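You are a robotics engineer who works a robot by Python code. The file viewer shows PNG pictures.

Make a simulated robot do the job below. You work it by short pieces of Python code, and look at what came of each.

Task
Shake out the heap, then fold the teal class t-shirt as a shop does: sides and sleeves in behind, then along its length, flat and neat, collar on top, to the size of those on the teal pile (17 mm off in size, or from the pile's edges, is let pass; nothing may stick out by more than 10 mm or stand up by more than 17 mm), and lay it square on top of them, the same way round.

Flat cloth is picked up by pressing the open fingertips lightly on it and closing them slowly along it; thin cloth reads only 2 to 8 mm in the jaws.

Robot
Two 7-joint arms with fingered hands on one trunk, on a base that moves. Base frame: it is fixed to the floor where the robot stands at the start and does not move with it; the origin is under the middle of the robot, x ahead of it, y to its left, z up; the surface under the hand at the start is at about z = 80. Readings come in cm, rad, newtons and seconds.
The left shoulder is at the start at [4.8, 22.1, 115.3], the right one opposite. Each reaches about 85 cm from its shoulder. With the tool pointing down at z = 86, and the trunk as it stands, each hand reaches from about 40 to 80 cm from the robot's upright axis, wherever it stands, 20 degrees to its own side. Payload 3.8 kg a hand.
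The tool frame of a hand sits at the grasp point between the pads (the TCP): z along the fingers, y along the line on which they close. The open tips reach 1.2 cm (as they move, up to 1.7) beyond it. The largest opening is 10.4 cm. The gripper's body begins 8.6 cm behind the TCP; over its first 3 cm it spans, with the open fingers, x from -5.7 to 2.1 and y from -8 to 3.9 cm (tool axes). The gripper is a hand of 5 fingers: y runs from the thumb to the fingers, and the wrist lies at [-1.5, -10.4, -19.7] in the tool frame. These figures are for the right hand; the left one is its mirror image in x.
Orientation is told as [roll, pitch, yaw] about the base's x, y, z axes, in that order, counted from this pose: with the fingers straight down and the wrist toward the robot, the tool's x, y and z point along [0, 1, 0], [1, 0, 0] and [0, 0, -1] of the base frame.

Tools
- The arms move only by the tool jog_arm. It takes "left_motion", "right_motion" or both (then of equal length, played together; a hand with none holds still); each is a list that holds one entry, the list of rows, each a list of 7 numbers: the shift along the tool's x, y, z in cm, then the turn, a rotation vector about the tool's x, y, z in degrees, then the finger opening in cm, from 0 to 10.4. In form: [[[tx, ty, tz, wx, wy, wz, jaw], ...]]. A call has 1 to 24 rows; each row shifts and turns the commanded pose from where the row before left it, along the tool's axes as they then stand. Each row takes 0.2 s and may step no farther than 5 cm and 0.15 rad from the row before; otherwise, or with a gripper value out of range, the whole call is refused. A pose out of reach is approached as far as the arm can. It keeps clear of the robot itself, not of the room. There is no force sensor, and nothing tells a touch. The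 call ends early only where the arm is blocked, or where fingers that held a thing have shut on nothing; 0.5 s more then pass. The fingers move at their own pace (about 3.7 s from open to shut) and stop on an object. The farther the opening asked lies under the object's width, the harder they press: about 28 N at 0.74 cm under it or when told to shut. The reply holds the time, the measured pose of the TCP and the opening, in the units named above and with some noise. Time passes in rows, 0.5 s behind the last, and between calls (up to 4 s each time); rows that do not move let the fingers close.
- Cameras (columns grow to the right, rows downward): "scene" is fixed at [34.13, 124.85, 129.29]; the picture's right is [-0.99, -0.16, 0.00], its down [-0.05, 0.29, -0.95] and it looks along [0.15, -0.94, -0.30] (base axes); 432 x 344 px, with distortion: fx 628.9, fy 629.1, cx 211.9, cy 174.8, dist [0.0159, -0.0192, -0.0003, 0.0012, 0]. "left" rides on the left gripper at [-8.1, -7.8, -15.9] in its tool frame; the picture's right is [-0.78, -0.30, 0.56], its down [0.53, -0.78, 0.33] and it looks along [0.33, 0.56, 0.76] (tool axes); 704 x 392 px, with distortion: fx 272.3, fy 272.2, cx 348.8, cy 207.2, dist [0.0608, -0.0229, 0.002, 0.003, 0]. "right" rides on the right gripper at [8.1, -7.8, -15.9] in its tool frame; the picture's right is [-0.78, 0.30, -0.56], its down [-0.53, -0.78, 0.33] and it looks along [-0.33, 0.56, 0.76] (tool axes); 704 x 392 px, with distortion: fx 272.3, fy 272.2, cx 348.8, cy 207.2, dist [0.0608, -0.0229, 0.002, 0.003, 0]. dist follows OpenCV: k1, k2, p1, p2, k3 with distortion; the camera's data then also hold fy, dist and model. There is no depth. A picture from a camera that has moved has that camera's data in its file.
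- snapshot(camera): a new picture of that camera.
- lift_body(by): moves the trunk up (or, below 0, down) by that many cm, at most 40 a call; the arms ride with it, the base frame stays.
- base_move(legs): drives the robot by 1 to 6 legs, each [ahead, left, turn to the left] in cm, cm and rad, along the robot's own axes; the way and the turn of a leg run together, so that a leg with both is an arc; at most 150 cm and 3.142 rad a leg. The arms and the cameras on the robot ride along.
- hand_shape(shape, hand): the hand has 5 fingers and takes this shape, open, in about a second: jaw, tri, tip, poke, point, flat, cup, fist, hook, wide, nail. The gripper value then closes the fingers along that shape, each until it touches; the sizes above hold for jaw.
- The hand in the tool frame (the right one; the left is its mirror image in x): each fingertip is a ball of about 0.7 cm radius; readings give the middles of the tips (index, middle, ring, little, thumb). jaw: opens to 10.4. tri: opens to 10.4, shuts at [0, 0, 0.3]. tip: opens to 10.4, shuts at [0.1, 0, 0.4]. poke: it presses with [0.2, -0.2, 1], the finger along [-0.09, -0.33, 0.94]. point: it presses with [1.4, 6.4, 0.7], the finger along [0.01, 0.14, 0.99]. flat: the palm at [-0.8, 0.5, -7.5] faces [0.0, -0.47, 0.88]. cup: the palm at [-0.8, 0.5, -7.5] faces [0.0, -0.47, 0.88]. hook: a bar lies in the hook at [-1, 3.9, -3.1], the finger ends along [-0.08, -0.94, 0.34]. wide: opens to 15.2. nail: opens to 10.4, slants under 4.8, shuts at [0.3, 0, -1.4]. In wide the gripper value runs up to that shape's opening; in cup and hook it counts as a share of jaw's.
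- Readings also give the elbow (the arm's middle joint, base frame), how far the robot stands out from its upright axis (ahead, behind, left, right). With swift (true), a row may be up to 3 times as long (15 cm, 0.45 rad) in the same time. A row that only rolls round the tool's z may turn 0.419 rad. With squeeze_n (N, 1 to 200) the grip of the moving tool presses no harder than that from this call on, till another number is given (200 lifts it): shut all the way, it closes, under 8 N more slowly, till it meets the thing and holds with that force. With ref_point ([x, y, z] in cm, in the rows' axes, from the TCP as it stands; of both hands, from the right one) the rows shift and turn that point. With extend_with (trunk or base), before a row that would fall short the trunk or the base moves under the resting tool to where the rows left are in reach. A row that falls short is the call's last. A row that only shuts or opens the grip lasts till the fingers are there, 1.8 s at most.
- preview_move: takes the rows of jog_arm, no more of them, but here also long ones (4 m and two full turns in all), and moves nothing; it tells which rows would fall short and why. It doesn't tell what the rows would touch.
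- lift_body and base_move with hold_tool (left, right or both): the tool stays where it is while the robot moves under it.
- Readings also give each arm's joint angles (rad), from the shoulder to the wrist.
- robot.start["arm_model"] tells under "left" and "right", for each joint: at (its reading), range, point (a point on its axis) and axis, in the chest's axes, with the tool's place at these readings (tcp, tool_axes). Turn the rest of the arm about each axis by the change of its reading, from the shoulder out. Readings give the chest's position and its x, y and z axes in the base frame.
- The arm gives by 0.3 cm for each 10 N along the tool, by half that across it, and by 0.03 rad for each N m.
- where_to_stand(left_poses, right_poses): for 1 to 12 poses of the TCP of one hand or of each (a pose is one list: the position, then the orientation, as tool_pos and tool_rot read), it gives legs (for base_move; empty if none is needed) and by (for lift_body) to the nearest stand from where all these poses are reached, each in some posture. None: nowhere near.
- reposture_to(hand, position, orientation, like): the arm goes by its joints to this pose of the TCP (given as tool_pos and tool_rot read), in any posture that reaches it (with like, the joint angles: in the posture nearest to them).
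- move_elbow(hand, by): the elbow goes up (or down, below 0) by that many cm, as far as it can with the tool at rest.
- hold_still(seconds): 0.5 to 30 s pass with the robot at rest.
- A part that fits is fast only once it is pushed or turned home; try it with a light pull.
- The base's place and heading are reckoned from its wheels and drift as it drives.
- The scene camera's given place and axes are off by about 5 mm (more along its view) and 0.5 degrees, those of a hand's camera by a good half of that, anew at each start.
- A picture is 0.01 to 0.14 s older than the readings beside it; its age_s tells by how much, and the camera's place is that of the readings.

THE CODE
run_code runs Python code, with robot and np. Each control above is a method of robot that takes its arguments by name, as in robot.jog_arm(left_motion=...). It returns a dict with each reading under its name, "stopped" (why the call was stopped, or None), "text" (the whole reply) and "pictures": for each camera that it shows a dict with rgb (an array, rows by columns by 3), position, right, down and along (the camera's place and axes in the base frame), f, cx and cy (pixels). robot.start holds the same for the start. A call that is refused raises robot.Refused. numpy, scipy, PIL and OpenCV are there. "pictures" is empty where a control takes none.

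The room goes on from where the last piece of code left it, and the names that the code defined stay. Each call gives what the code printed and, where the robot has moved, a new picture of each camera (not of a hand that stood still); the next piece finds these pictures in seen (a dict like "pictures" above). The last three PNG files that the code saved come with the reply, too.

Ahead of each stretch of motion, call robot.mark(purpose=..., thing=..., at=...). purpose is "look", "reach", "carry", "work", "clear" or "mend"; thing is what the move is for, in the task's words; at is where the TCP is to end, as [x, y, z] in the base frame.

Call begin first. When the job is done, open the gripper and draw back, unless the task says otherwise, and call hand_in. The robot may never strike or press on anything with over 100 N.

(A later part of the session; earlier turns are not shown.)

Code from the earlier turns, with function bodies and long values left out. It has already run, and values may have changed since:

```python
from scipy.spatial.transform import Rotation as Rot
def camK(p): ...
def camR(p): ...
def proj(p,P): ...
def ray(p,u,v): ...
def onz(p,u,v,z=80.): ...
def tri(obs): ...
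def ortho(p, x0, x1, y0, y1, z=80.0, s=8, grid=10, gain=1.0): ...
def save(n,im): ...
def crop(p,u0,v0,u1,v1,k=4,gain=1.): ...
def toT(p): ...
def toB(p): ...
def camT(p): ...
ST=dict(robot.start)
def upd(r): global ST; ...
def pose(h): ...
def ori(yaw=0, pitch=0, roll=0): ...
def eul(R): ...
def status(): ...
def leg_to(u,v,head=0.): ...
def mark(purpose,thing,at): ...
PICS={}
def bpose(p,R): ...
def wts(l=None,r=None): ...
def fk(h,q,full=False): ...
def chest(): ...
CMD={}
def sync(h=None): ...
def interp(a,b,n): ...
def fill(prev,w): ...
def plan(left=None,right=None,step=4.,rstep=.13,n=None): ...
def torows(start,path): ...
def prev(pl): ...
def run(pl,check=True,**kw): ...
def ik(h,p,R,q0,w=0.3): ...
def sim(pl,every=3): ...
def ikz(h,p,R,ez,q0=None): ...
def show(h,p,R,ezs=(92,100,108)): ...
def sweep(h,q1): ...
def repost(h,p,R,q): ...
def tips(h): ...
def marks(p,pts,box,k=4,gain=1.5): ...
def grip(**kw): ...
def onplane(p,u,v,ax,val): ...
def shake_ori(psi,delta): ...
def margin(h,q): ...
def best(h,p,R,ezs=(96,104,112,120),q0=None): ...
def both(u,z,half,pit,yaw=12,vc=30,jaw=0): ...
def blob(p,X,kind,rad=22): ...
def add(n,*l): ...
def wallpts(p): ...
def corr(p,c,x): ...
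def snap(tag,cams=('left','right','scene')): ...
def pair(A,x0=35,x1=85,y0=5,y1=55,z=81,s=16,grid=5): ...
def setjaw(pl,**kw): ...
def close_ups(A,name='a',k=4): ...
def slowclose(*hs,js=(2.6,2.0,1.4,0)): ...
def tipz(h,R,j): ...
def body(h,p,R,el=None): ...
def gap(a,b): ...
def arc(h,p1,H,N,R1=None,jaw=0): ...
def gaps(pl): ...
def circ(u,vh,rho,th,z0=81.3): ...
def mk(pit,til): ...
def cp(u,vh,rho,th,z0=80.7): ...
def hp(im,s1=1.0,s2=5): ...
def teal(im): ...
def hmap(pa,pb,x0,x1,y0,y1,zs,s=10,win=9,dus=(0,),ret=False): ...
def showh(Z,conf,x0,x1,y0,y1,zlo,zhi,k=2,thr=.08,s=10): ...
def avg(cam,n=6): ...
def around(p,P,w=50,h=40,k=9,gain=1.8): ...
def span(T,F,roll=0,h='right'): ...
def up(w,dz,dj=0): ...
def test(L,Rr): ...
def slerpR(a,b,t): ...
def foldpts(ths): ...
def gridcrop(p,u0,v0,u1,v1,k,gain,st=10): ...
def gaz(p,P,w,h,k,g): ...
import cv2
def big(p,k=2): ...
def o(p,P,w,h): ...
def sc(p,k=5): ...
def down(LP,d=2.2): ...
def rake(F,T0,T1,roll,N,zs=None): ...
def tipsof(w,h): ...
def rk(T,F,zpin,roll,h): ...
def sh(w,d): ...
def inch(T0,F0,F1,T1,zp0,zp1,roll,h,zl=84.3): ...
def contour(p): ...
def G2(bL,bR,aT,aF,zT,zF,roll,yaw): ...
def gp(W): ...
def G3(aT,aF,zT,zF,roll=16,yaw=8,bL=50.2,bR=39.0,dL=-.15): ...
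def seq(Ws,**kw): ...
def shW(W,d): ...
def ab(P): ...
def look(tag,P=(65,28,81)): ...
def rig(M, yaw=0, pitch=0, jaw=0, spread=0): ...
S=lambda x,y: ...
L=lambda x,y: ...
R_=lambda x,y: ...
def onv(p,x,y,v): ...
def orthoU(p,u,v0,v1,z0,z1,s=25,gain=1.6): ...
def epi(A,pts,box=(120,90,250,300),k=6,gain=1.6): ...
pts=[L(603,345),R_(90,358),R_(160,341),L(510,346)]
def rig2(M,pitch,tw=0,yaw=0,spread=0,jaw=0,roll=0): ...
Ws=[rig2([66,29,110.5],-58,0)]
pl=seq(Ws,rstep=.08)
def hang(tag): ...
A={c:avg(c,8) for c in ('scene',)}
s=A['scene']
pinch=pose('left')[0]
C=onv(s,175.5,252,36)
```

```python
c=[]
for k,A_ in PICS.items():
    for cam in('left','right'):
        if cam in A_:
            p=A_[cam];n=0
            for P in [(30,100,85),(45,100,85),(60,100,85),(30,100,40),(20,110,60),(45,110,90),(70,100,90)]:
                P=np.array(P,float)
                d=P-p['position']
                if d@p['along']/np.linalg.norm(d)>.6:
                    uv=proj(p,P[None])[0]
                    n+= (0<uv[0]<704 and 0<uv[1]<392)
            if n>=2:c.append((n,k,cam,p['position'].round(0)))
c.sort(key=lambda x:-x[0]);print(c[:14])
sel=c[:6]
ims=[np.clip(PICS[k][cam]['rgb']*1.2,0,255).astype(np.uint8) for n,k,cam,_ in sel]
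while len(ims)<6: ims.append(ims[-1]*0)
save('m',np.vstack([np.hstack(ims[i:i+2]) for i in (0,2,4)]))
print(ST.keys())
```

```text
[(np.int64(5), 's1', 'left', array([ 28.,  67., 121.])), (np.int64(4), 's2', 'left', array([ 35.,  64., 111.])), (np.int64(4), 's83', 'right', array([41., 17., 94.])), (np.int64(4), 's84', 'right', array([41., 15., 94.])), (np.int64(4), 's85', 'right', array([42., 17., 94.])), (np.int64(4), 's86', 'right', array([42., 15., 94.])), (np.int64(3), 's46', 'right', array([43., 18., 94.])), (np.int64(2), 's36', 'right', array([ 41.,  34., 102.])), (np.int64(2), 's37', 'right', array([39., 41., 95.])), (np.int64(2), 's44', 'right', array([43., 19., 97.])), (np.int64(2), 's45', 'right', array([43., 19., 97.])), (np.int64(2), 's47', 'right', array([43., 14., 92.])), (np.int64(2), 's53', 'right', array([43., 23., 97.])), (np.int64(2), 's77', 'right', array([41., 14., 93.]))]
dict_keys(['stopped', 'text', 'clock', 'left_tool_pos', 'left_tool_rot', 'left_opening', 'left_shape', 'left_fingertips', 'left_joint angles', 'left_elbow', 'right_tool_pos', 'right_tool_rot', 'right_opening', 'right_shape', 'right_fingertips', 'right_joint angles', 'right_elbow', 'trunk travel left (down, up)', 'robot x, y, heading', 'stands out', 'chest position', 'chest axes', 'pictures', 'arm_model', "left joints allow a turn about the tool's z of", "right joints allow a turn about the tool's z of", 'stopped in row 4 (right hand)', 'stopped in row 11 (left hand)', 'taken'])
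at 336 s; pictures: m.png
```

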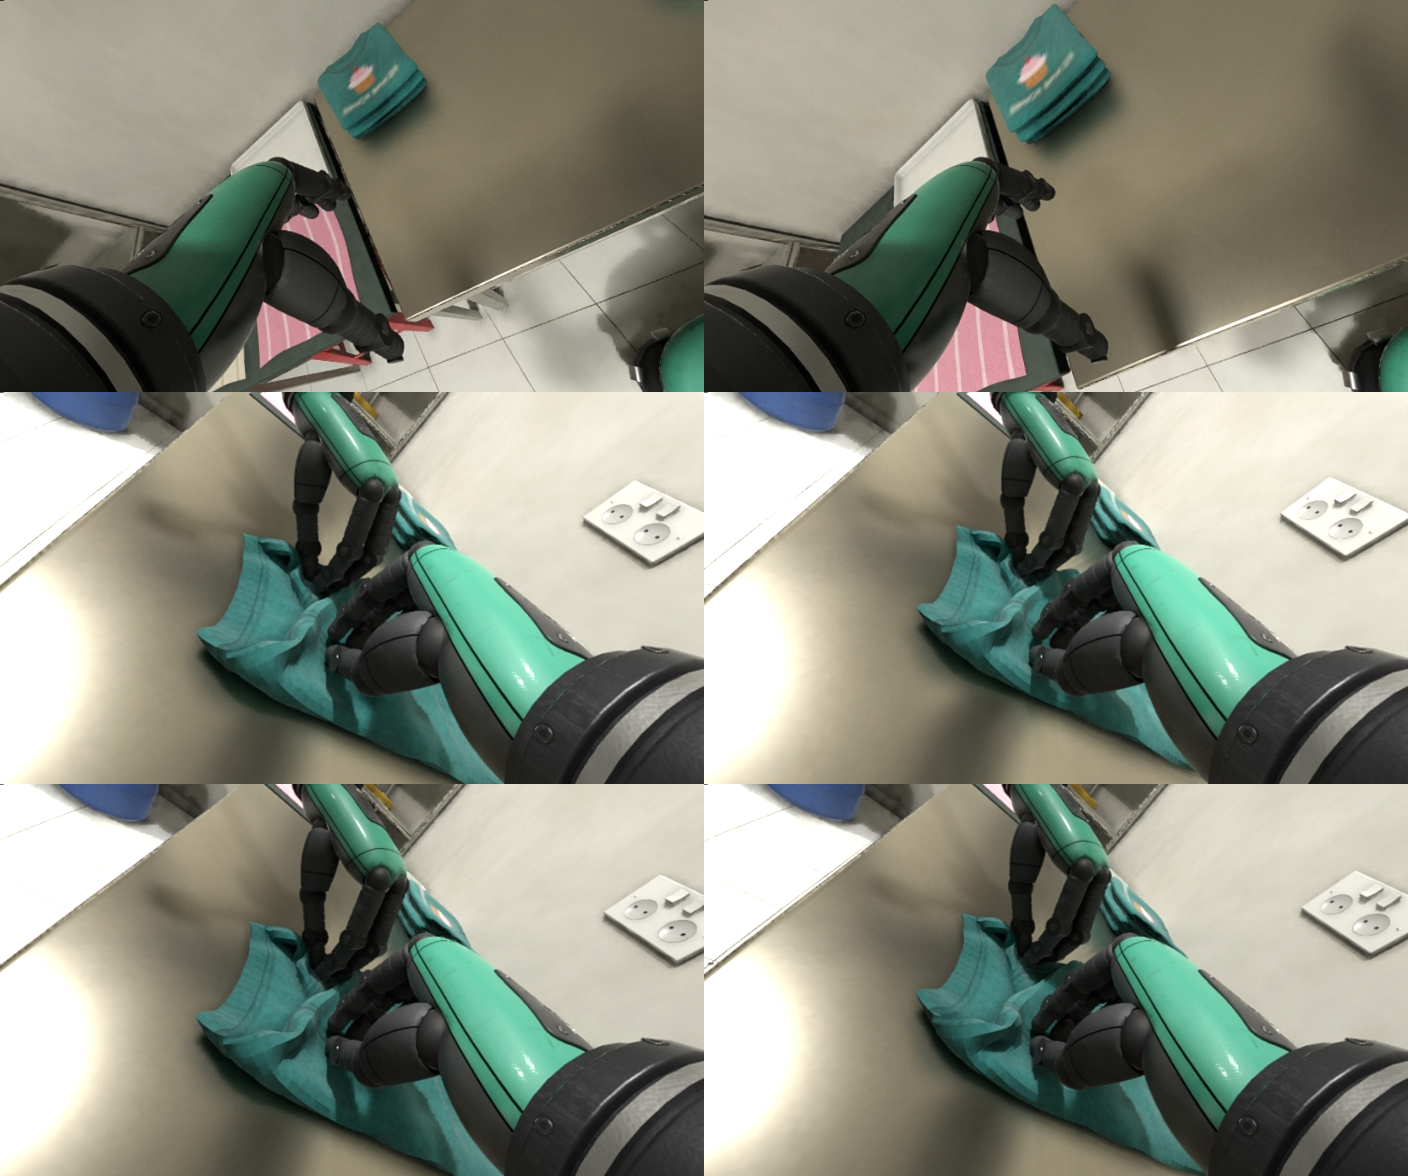

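```python
p=PICS['s83']['right']
for x,y in [(127,38),(40,8),(137,15)]: print('bin',onz(p,x,y,0).round(0))
p1=PICS['s1']['left'];p2=PICS['s2']['left']
print('tray corner',tri([(p1,303,100),(p2,975-704,99)]))
print('red foot',onz(p1,432,326,0).round(0),'cart front',onz(p1,260,385,78).round(0))
print(ST['stands out'],ST['trunk travel left (down, up)'])
dv=29-28.0
for nm,W in [('look',rig2([84,31.5,111],-30)),('touch',rig2([92,30.5,104],-58)),('mid',rig2([80,31.5,99],-58)),('end',rig2([70.3,31.5,88],-62))]:
    pl=seq([W]);print(nm);sim(pl,100)
pl=seq([rig2([84,31.5,111],-30),rig2([92,30.5,104],-58),rig2([80,31.5,99],-58),rig2([70.3,31.5,88],-62)],step=5,rstep=.15);prev(pl)
save('m',np.hstack([crop(p2,270,0,420,150,6,1.5)]))
```

```text
bin [-13. 204.   0.]
bin [-40. 185.   0.]
bin [-21. 238.   0.]
tray corner (array([96.03160194, 85.85505129, 81.16961964]), [0.11979939998694054, 0.11979939998695566])
red foot [ 44. 105.  -0.] cart front [ 37. 117.  78.]
[63.0, 35.0, 44.0, 44.0] [-22.2, 23.4]
look
left 4 [ 84.  37. 111.] e0.00 [ 1.43  0.26 -0.65  1.03  0.7  -0.9   0.3 ] elb [ 39.  56. 109.] wr [ 67.  45. 122.]
right 4 [ 84.  26. 111.] e0.00 [ 1.49  0.14 -0.75  0.95  0.61 -0.87  0.44] elb [ 40.   4. 110.] wr [ 67.  18. 123.]
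touch
left 6 [ 92.  36. 104.] e0.00 [ 1.4   0.1  -0.85  0.49  0.09  0.06  0.77] elb [ 39.  51. 107.] wr [ 71.  44. 106.]
right 6 [ 92.  25. 104.] e0.01 [ 1.45 -0.1  -0.54  0.29 -0.18  0.1   0.71] elb [ 39.  10. 109.] wr [ 71.  17. 106.]
mid
left 4 [80. 37. 99.] e0.00 [ 0.84  0.38 -0.61  1.43 -0.13 -0.28  0.81] elb [30. 59. 95.] wr [ 59.  45. 101.]
right 4 [80. 26. 99.] e0.00 [ 0.9   0.25 -0.7   1.37 -0.4  -0.36  1.02] elb [32.  0. 95.] wr [ 59.  18. 101.]
end
left 5 [70. 37. 88.] e0.00 [ 0.31  0.21 -0.32  1.63 -0.57 -0.02  0.83] elb [18. 55. 87.] wr [49. 45. 89.]
right 5 [70. 26. 88.] e0.00 [ 0.34  0.03 -0.37  1.57 -1.05 -0.08  1.15] elb [19.  6. 86.] wr [50. 18. 89.]
preview 14 rows: ok
at 336 s; pictures: scene, m.png
```

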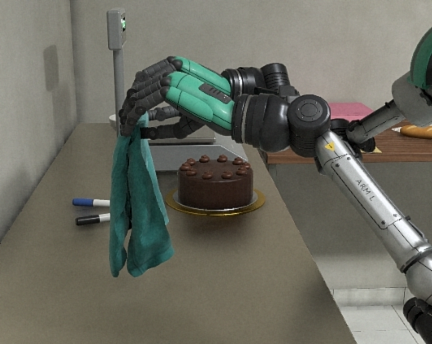

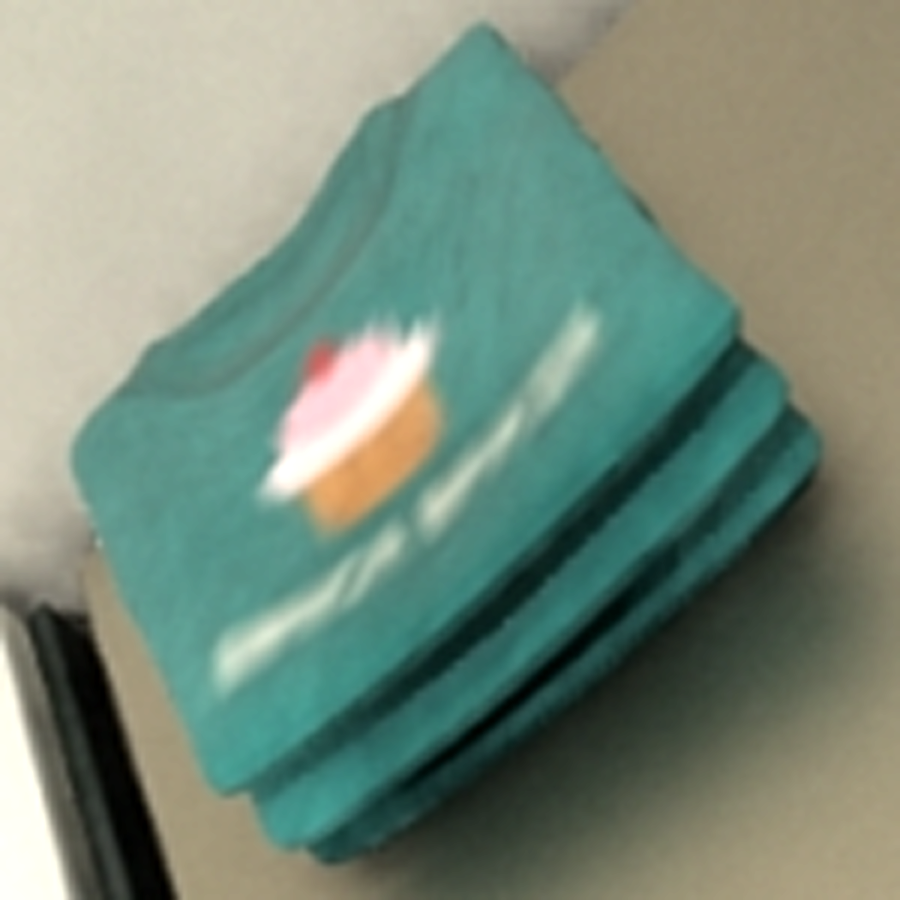

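```python
print(leg_to(6.2,68.4))
mark('carry','teal class t-shirt',[66.7,69.4,110.5])
rel={h:(CMD[h][0]-pose(h)[0],) for h in CMD}
r=upd(robot.base_move(legs=[leg_to(6.2,68.4)])); print(r['stopped']); sync(); status()
print(CMD['left'][2],CMD['right'][2],ST['left_fingertips'],ST['right_fingertips'])
A={c:avg(c,3) for c in ('left','right')};PICS['s116']=A
save('l',np.clip(big(A['left'],1.5)*1.7,0,255).astype(np.uint8)); save('r',np.clip(big(A['right'],1.5)*1.3,0,255).astype(np.uint8))
```

```text
[0.648138760675869, 40.435952466006306, -0.002600000000000019]
None
left [ 66.68  75.23 110.42] rpy [ -3.8 -56.7 -14.6] open 0.7 elbow [ 28. 105.  95.] q [0.766, 0.569, -0.581, 2.121, -0.003, -0.806, 0.798]
right [ 66.84  64.25 110.55] rpy [  4.  -56.5  14.4] open 0.86 elbow [30. 32. 97.] q [0.867, 0.576, -0.703, 2.101, -0.075, -0.867, 0.916]
base [ 6.1 68.3] 0.005 chest [  7.3  68.3 115. ] t 338.9 stopped None
0.0 0.0 [[-0.58, 1.11, 0.41], [1.18, 1.12, 0.47], [2.72, 0.49, 0.02], [4.32, 0.68, -1.2], [-0.12, -0.64, 0.1]] [[0.45, 1.25, 0.35], [-1.07, 1.15, 0.4], [-2.75, 0.59, 0.02], [-4.3, 0.64, -1.24], [0.25, -0.6, 0.06]]
at 339 s; pictures: scene, right, left, l.png, r.png
```

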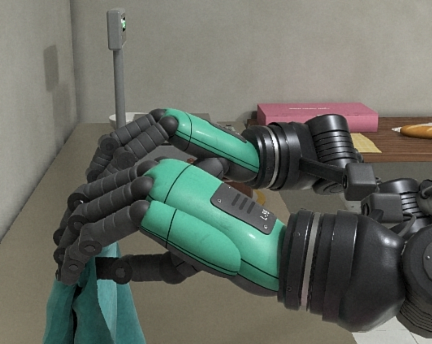

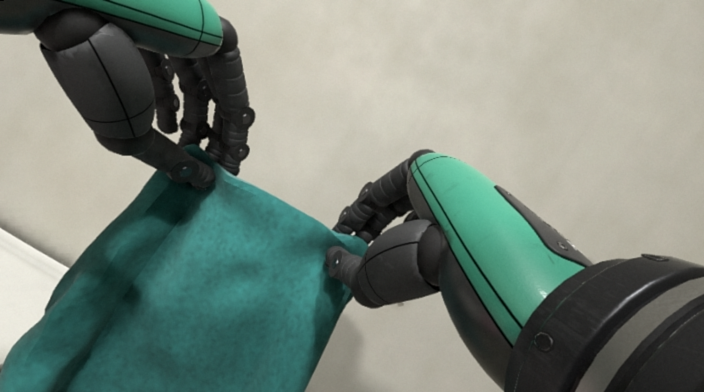

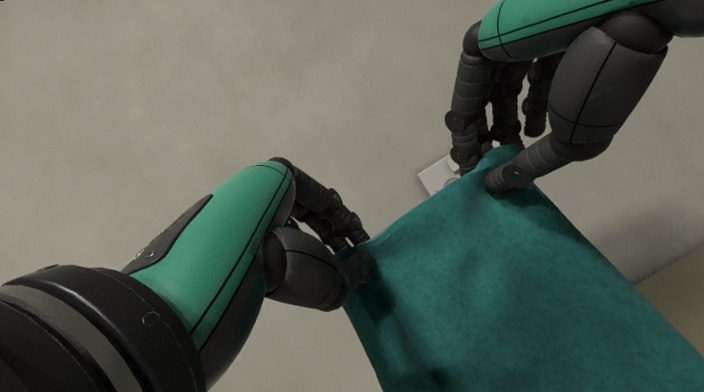

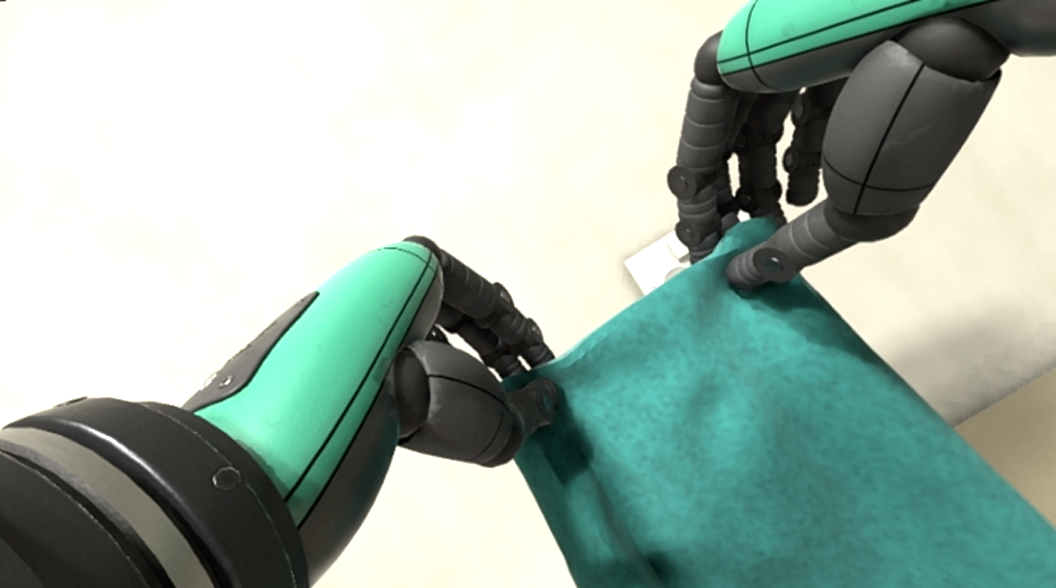

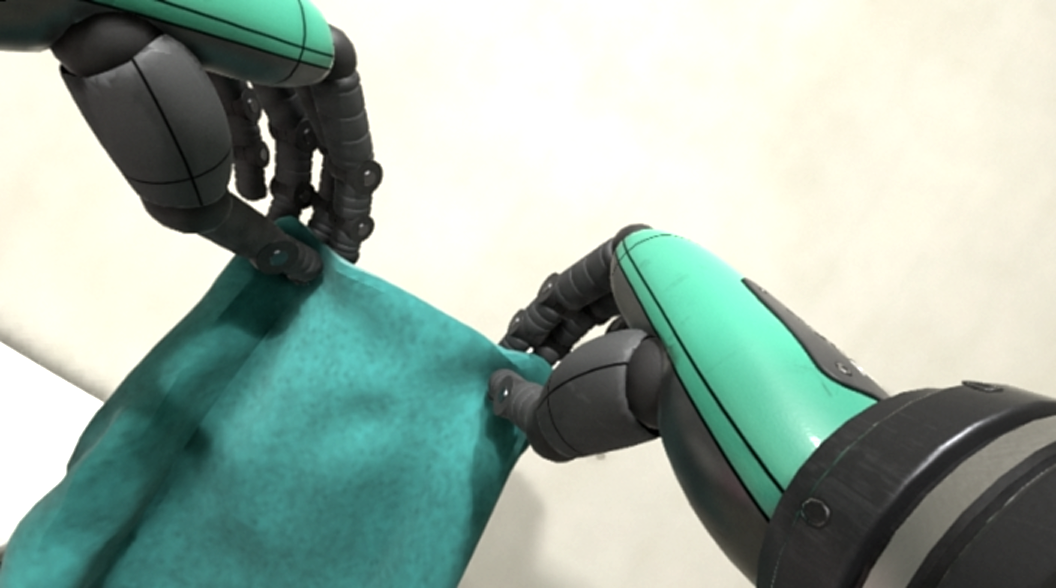

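```python
mark('carry','teal class t-shirt',[85,69.5,110.5])
pl=seq([rig2([85,69.5,110.5],-30)],step=2.0,rstep=.1)
r=run(pl,squeeze_n=22)
A={c:avg(c,4) for c in ('left','right')};PICS['s117']=A
save('c',np.vstack([np.hstack([crop(PICS[k]['right'],150,120,250,220,4,2.0) for k in('s113','s114','s116','s117')]),np.hstack([crop(PICS[k]['left'],450,120,550,220,4,2.2) for k in('s113','s114','s116','s117')])]))
save('l',np.hstack([np.clip(big(A['left'],1.4)*1.7,0,255).astype(np.uint8),np.clip(big(A['right'],1.4)*1.3,0,255).astype(np.uint8)]))
save('p',pair(A,62,96,55,85,85.7,28,1))
```

```text
preview 10 rows: ok
left err [-0.05  0.15  0.05] 0.4 tips [[-0.84, 0.96, 0.45], [1.13, 1.01, 0.52], [2.81, 0.29, -0.02], [4.15, 0.5, -1.17], [-0.12, -0.65, 0.23]]
right err [0.01 0.27 0.01] 0.2 tips [[0.77, 1.05, 0.54], [-0.99, 1.05, 0.43], [-2.9, 0.38, 0.0], [-4.23, 0.6, -1.24], [0.43, -0.65, 0.1]]
left [ 84.89  75.15 110.51] rpy [-11.9 -29.2  -9. ] open 0.19 elbow [ 40.  95. 109.] q [1.454, 0.209, -0.698, 0.984, 0.675, -0.873, 0.349]
right [ 85.07  64.27 110.55] rpy [ 11.5 -29.3   9.3] open 0.48 elbow [ 40.  43. 110.] q [1.48, 0.201, -0.759, 0.97, 0.667, -0.857, 0.408]
base [ 6.1 68.3] 0.005 chest [  7.3  68.5 115. ] t 341.7 stopped None
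at 342 s; pictures: scene, right, left, c.png, l.png, p.png
```

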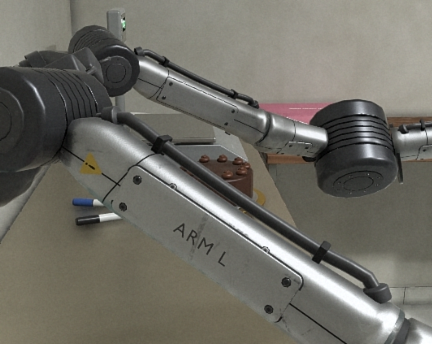

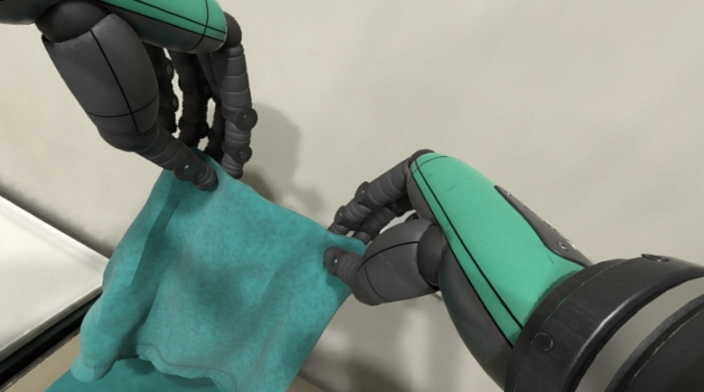

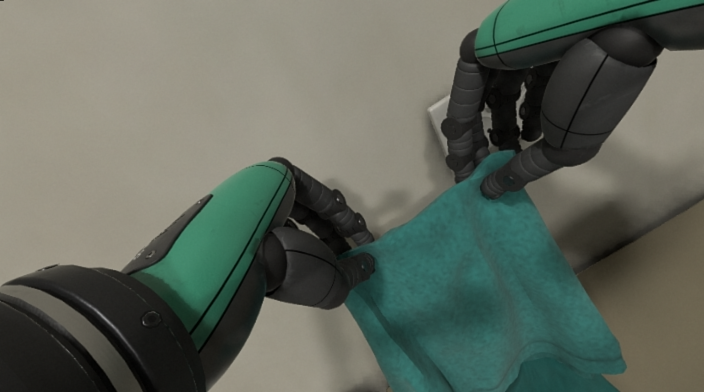

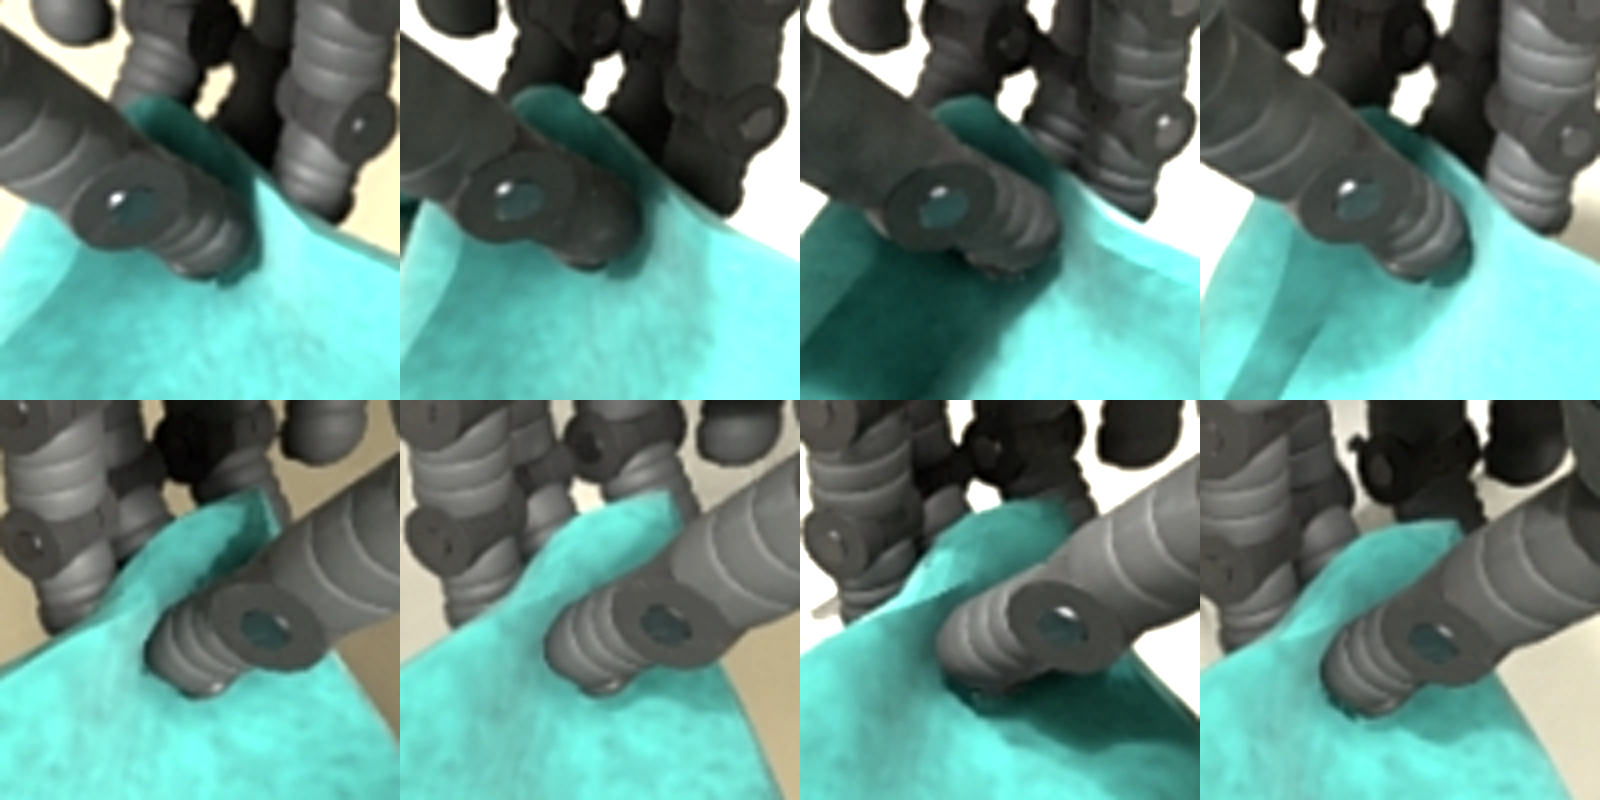

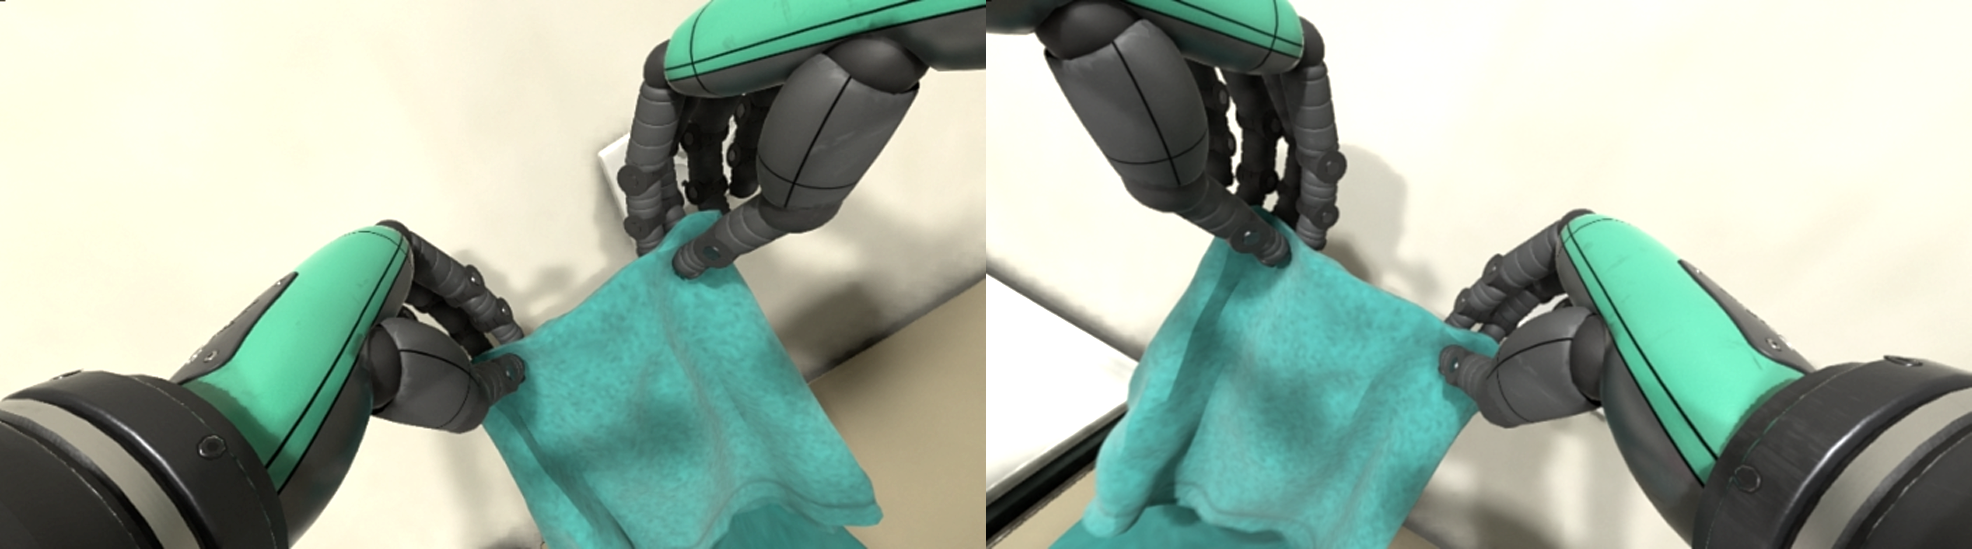

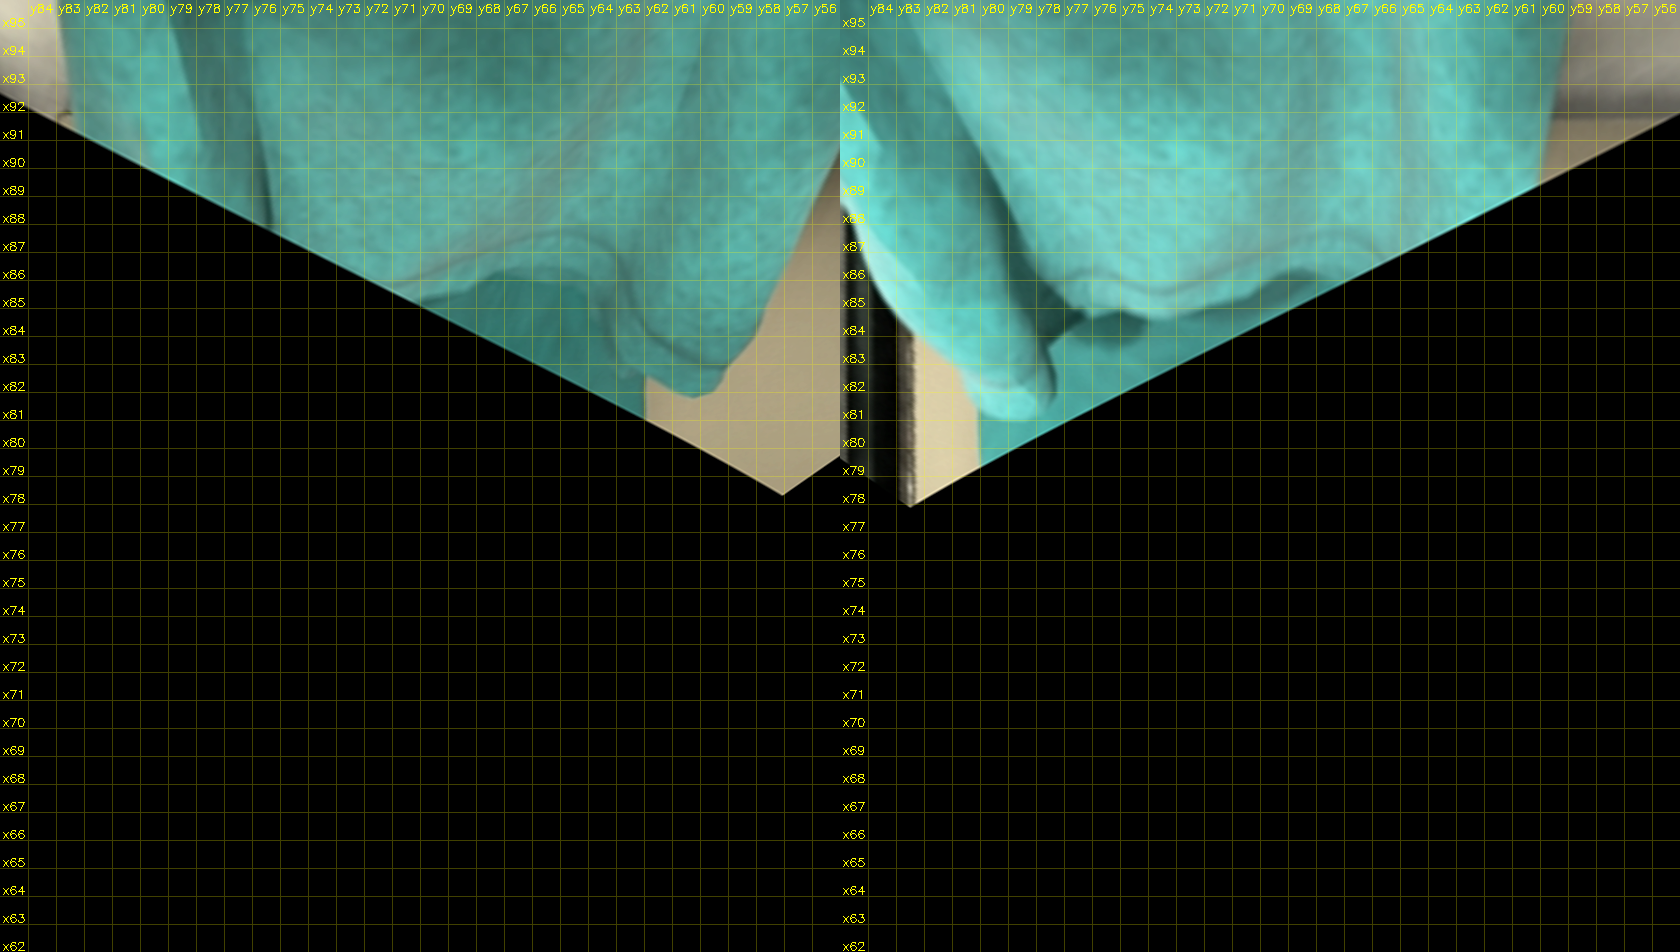

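```python
for cam,pts in(('left',[(585,271),(640,236),(695,202)]),('right',[(305,375),(340,391)])):
    for x,y in pts: print(cam,onz(A[cam],x,y,80.1).round(2))
pl=seq([rig2([85.5,70.6,110.5],-35,tw=18)],step=2.0,rstep=.08);gaps(pl)
r=run(pl)
A={c:avg(c,4) for c in ('left','right')};PICS['s118']=A
save('l',np.clip(big(A['left'],2)*1.7,0,255).astype(np.uint8)); save('r',np.clip(big(A['right'],2)*1.3,0,255).astype(np.uint8))
save('p',np.hstack([orthoU(A[c],85.5,55,85,84,116) for c in('left','right')]))
```

```text
left [95.46 50.24 80.1 ]
left [95.87 40.91 80.1 ]
left [96.06 31.76 80.1 ]
right [95.9  57.28 80.1 ]
right [96.63 51.17 80.1 ]
gaps [3.3, 4.2, 5.3, 6.4, 6.2]
preview 5 rows: ok
left err [0.01 0.2  0.01] 0.2 tips [[-0.84, 0.96, 0.45], [1.13, 1.0, 0.46], [2.81, 0.29, -0.02], [4.15, 0.5, -1.17], [-0.27, -0.65, 0.19]]
right err [-0.05  0.22  0.01] 0.3 tips [[0.77, 1.05, 0.54], [-0.99, 1.05, 0.43], [-2.9, 0.38, 0.0], [-4.24, 0.42, -1.12], [0.52, -0.61, 0.07]]
left [ 85.45  76.3  110.47] rpy [  0.8 -30.6 -30.6] open 0.19 elbow [ 40.  95. 111.] q [1.506, 0.208, -0.663, 0.826, 1.012, -0.834, -0.251]
right [ 85.52  65.32 110.55] rpy [ -1.3 -30.7  30.7] open 0.48 elbow [ 41.  44. 111.] q [1.534, 0.164, -0.745, 0.812, 0.965, -0.792, -0.14]
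base [ 6.1 68.3] 0.005 chest [  7.3  68.5 115. ] t 345.0 stopped None
at 345 s; pictures: scene, right, left, l.png, r.png, p.png
```

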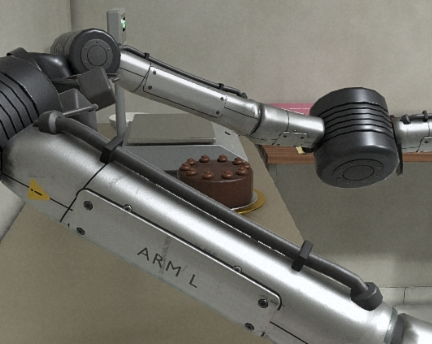

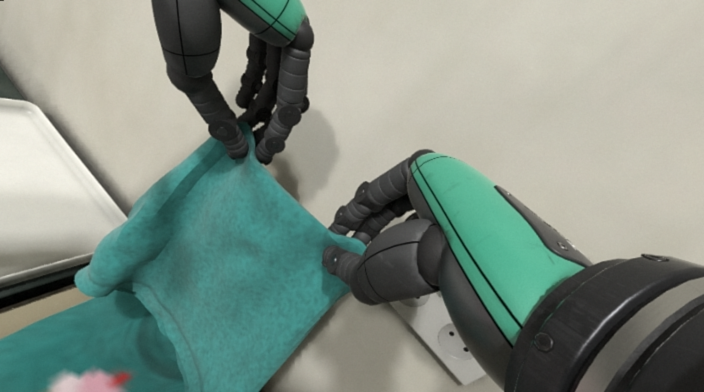

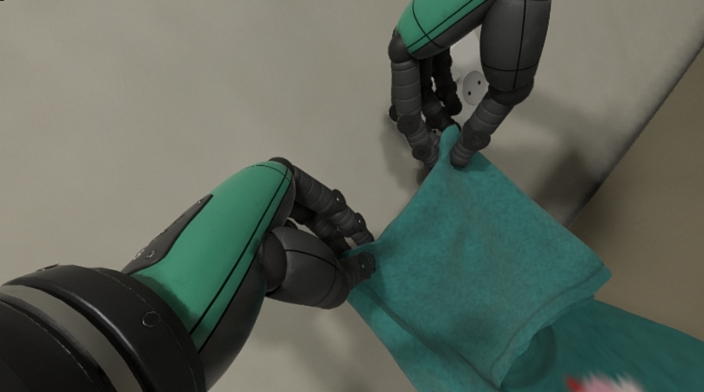

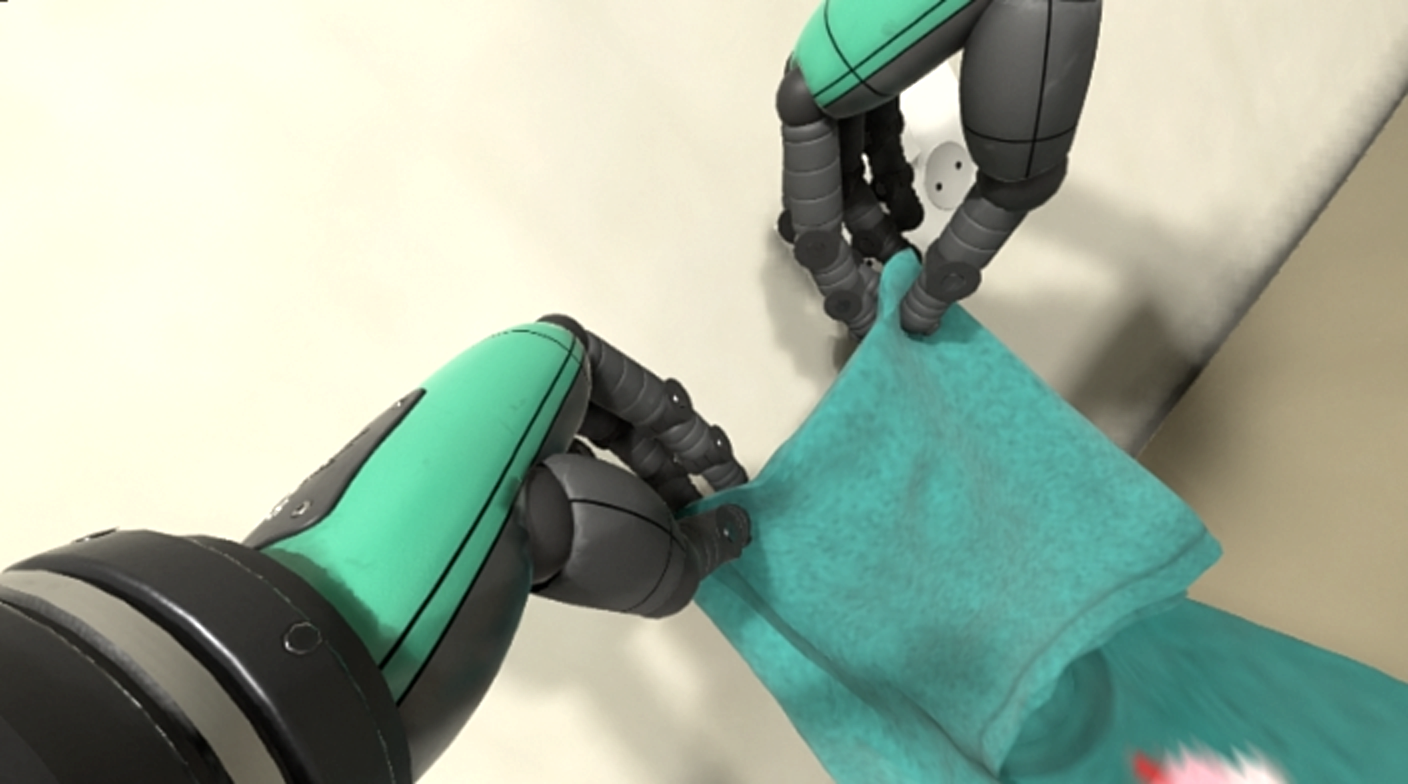

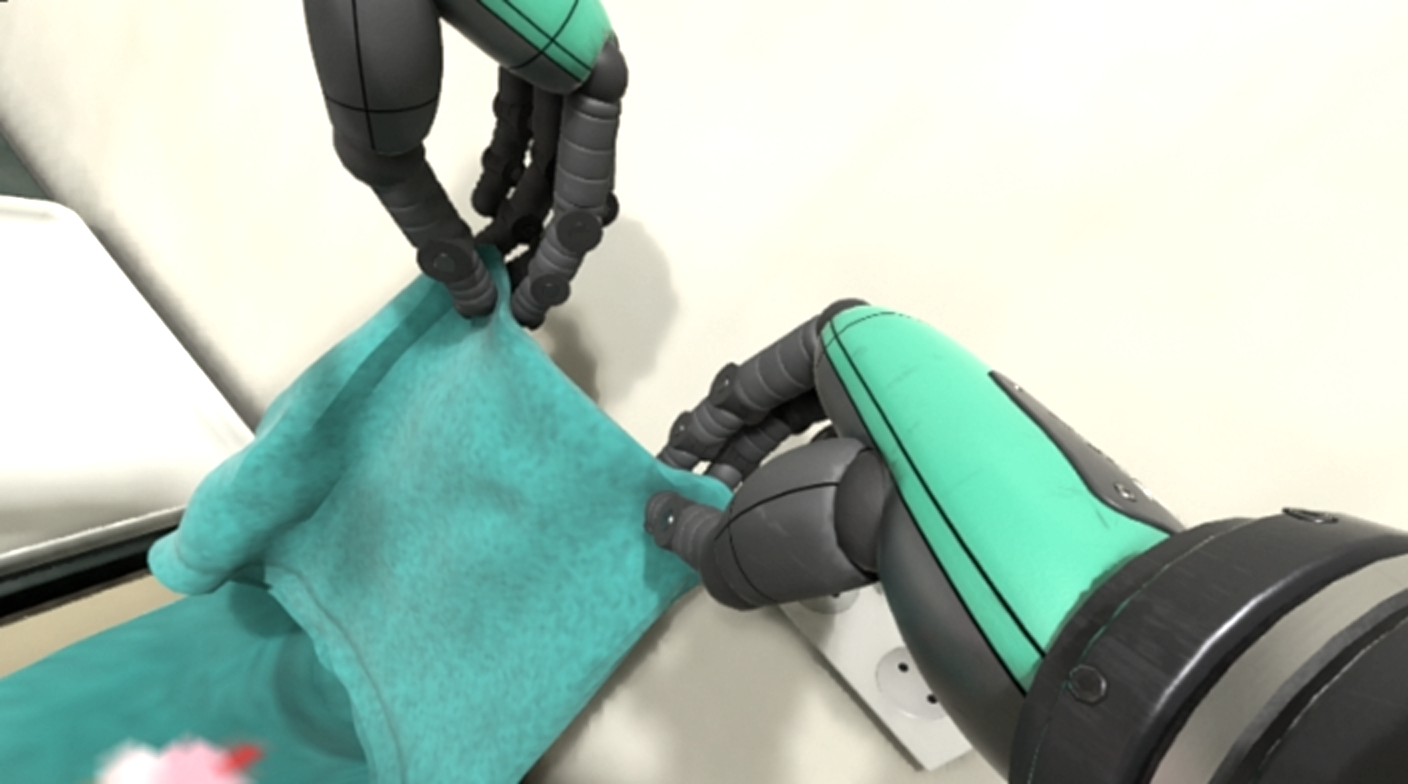

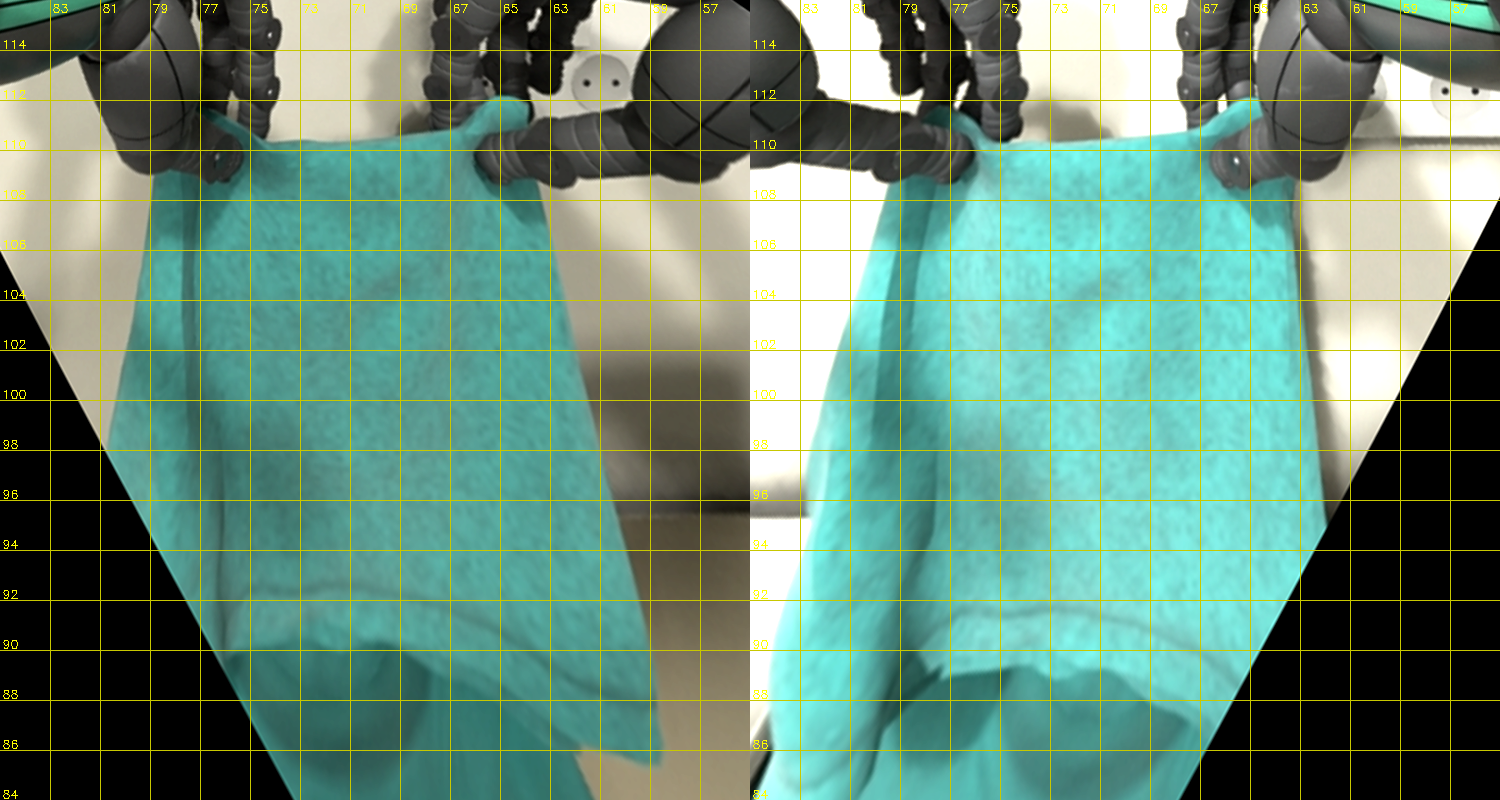

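```python
A={c:avg(c,6) for c in ('left','right')};PICS['s118']=A
print(A['left']['position'],A['right']['position'])
def oU(p,u,v0,v1,z0,z1,s=10):
    V,Z=np.meshgrid(np.arange(v1,v0,-1/s),np.arange(z1,z0,-1/s))
    uv=proj(p,np.c_[np.full(V.size,u),V.ravel(),Z.ravel()]).astype(np.float32)
    return cv2.remap(p['rgb'],uv[:,0].reshape(V.shape),uv[:,1].reshape(V.shape),cv2.INTER_CUBIC)
us=np.arange(78,91,.25);C=[]
for u in us:
    ia,ib=[oU(A[c],u,57,84,87,112) for c in('left','right')]
    a_,b_=hp(ia),hp(ib);a_=a_/np.sqrt(cv2.GaussianBlur(a_*a_,(0,0),3)+1e-5);b_=b_/np.sqrt(cv2.GaussianBlur(b_*b_,(0,0),3)+1e-5)
    C.append(cv2.GaussianBlur(a_*b_*(teal(ia)&teal(ib)),(0,0),7))
C=np.array(C);U=us[C.argmax(0)];cf=C.max(0)
print('v ',[v for v in range(80,60,-2)])
for z in range(108,89,-2): print(z,[ (round(U[int((112-z)*10),int((84-v)*10)],1) if cf[int((112-z)*10),int((84-v)*10)]>.15 else None) for v in range(80,60,-2)])
save('r',gridcrop(A['right'],50,120,270,392,6,1.5,20)); save('l',gridcrop(A['left'],400,180,704,392,5,1.9,20))
save('p',pair(A,70,96,55,85,86,28,1))
```

```text
[ 68.40064082  76.71835105 120.38904586] [ 68.33206038  64.91480187 120.01453488]
v  [80, 78, 76, 74, 72, 70, 68, 66, 64, 62]
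108 [None, np.float64(84.0), np.float64(84.8), np.float64(83.8), np.float64(83.2), np.float64(83.5), np.float64(84.0), np.float64(84.5), np.float64(84.5), None]
106 [None, np.float64(83.2), np.float64(84.0), np.float64(83.5), np.float64(83.2), np.float64(83.8), np.float64(88.8), np.float64(81.2), np.float64(88.8), None]
104 [np.float64(83.5), np.float64(83.0), np.float64(83.5), np.float64(80.8), np.float64(83.5), np.float64(84.0), np.float64(83.8), np.float64(80.5), np.float64(85.0), None]
102 [np.float64(86.0), np.float64(82.8), np.float64(84.0), np.float64(80.8), np.float64(88.0), np.float64(79.5), np.float64(78.2), np.float64(79.8), np.float64(83.5), None]
100 [np.float64(86.2), np.float64(90.0), np.float64(83.8), np.float64(83.5), np.float64(78.8), np.float64(80.5), np.float64(81.0), np.float64(81.0), np.float64(83.8), None]
98 [np.float64(87.5), np.float64(85.0), np.float64(83.5), np.float64(84.0), np.float64(78.8), np.float64(81.5), np.float64(81.5), np.float64(86.0), np.float64(83.5), np.float64(83.8)]
96 [None, np.float64(88.5), np.float64(87.8), np.float64(86.0), np.float64(79.5), np.float64(82.0), np.float64(82.0), np.float64(88.2), np.float64(88.2), np.float64(85.0)]
94 [np.float64(89.8), np.float64(88.2), np.float64(88.5), np.float64(80.8), np.float64(82.0), np.float64(82.0), np.float64(82.2), np.float64(88.2), np.float64(88.2), np.float64(89.5)]
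92 [None, np.float64(88.8), np.float64(89.2), np.float64(81.8), np.float64(82.5), np.float64(88.8), np.float64(86.8), np.float64(88.5), None, np.float64(90.0)]
90 [np.float64(89.2), np.float64(88.5), np.float64(88.2), np.float64(83.5), np.float64(88.2), None, np.float64(89.0), np.float64(90.5), None, None]
at 346 s; pictures: r.png, l.png, p.png
```

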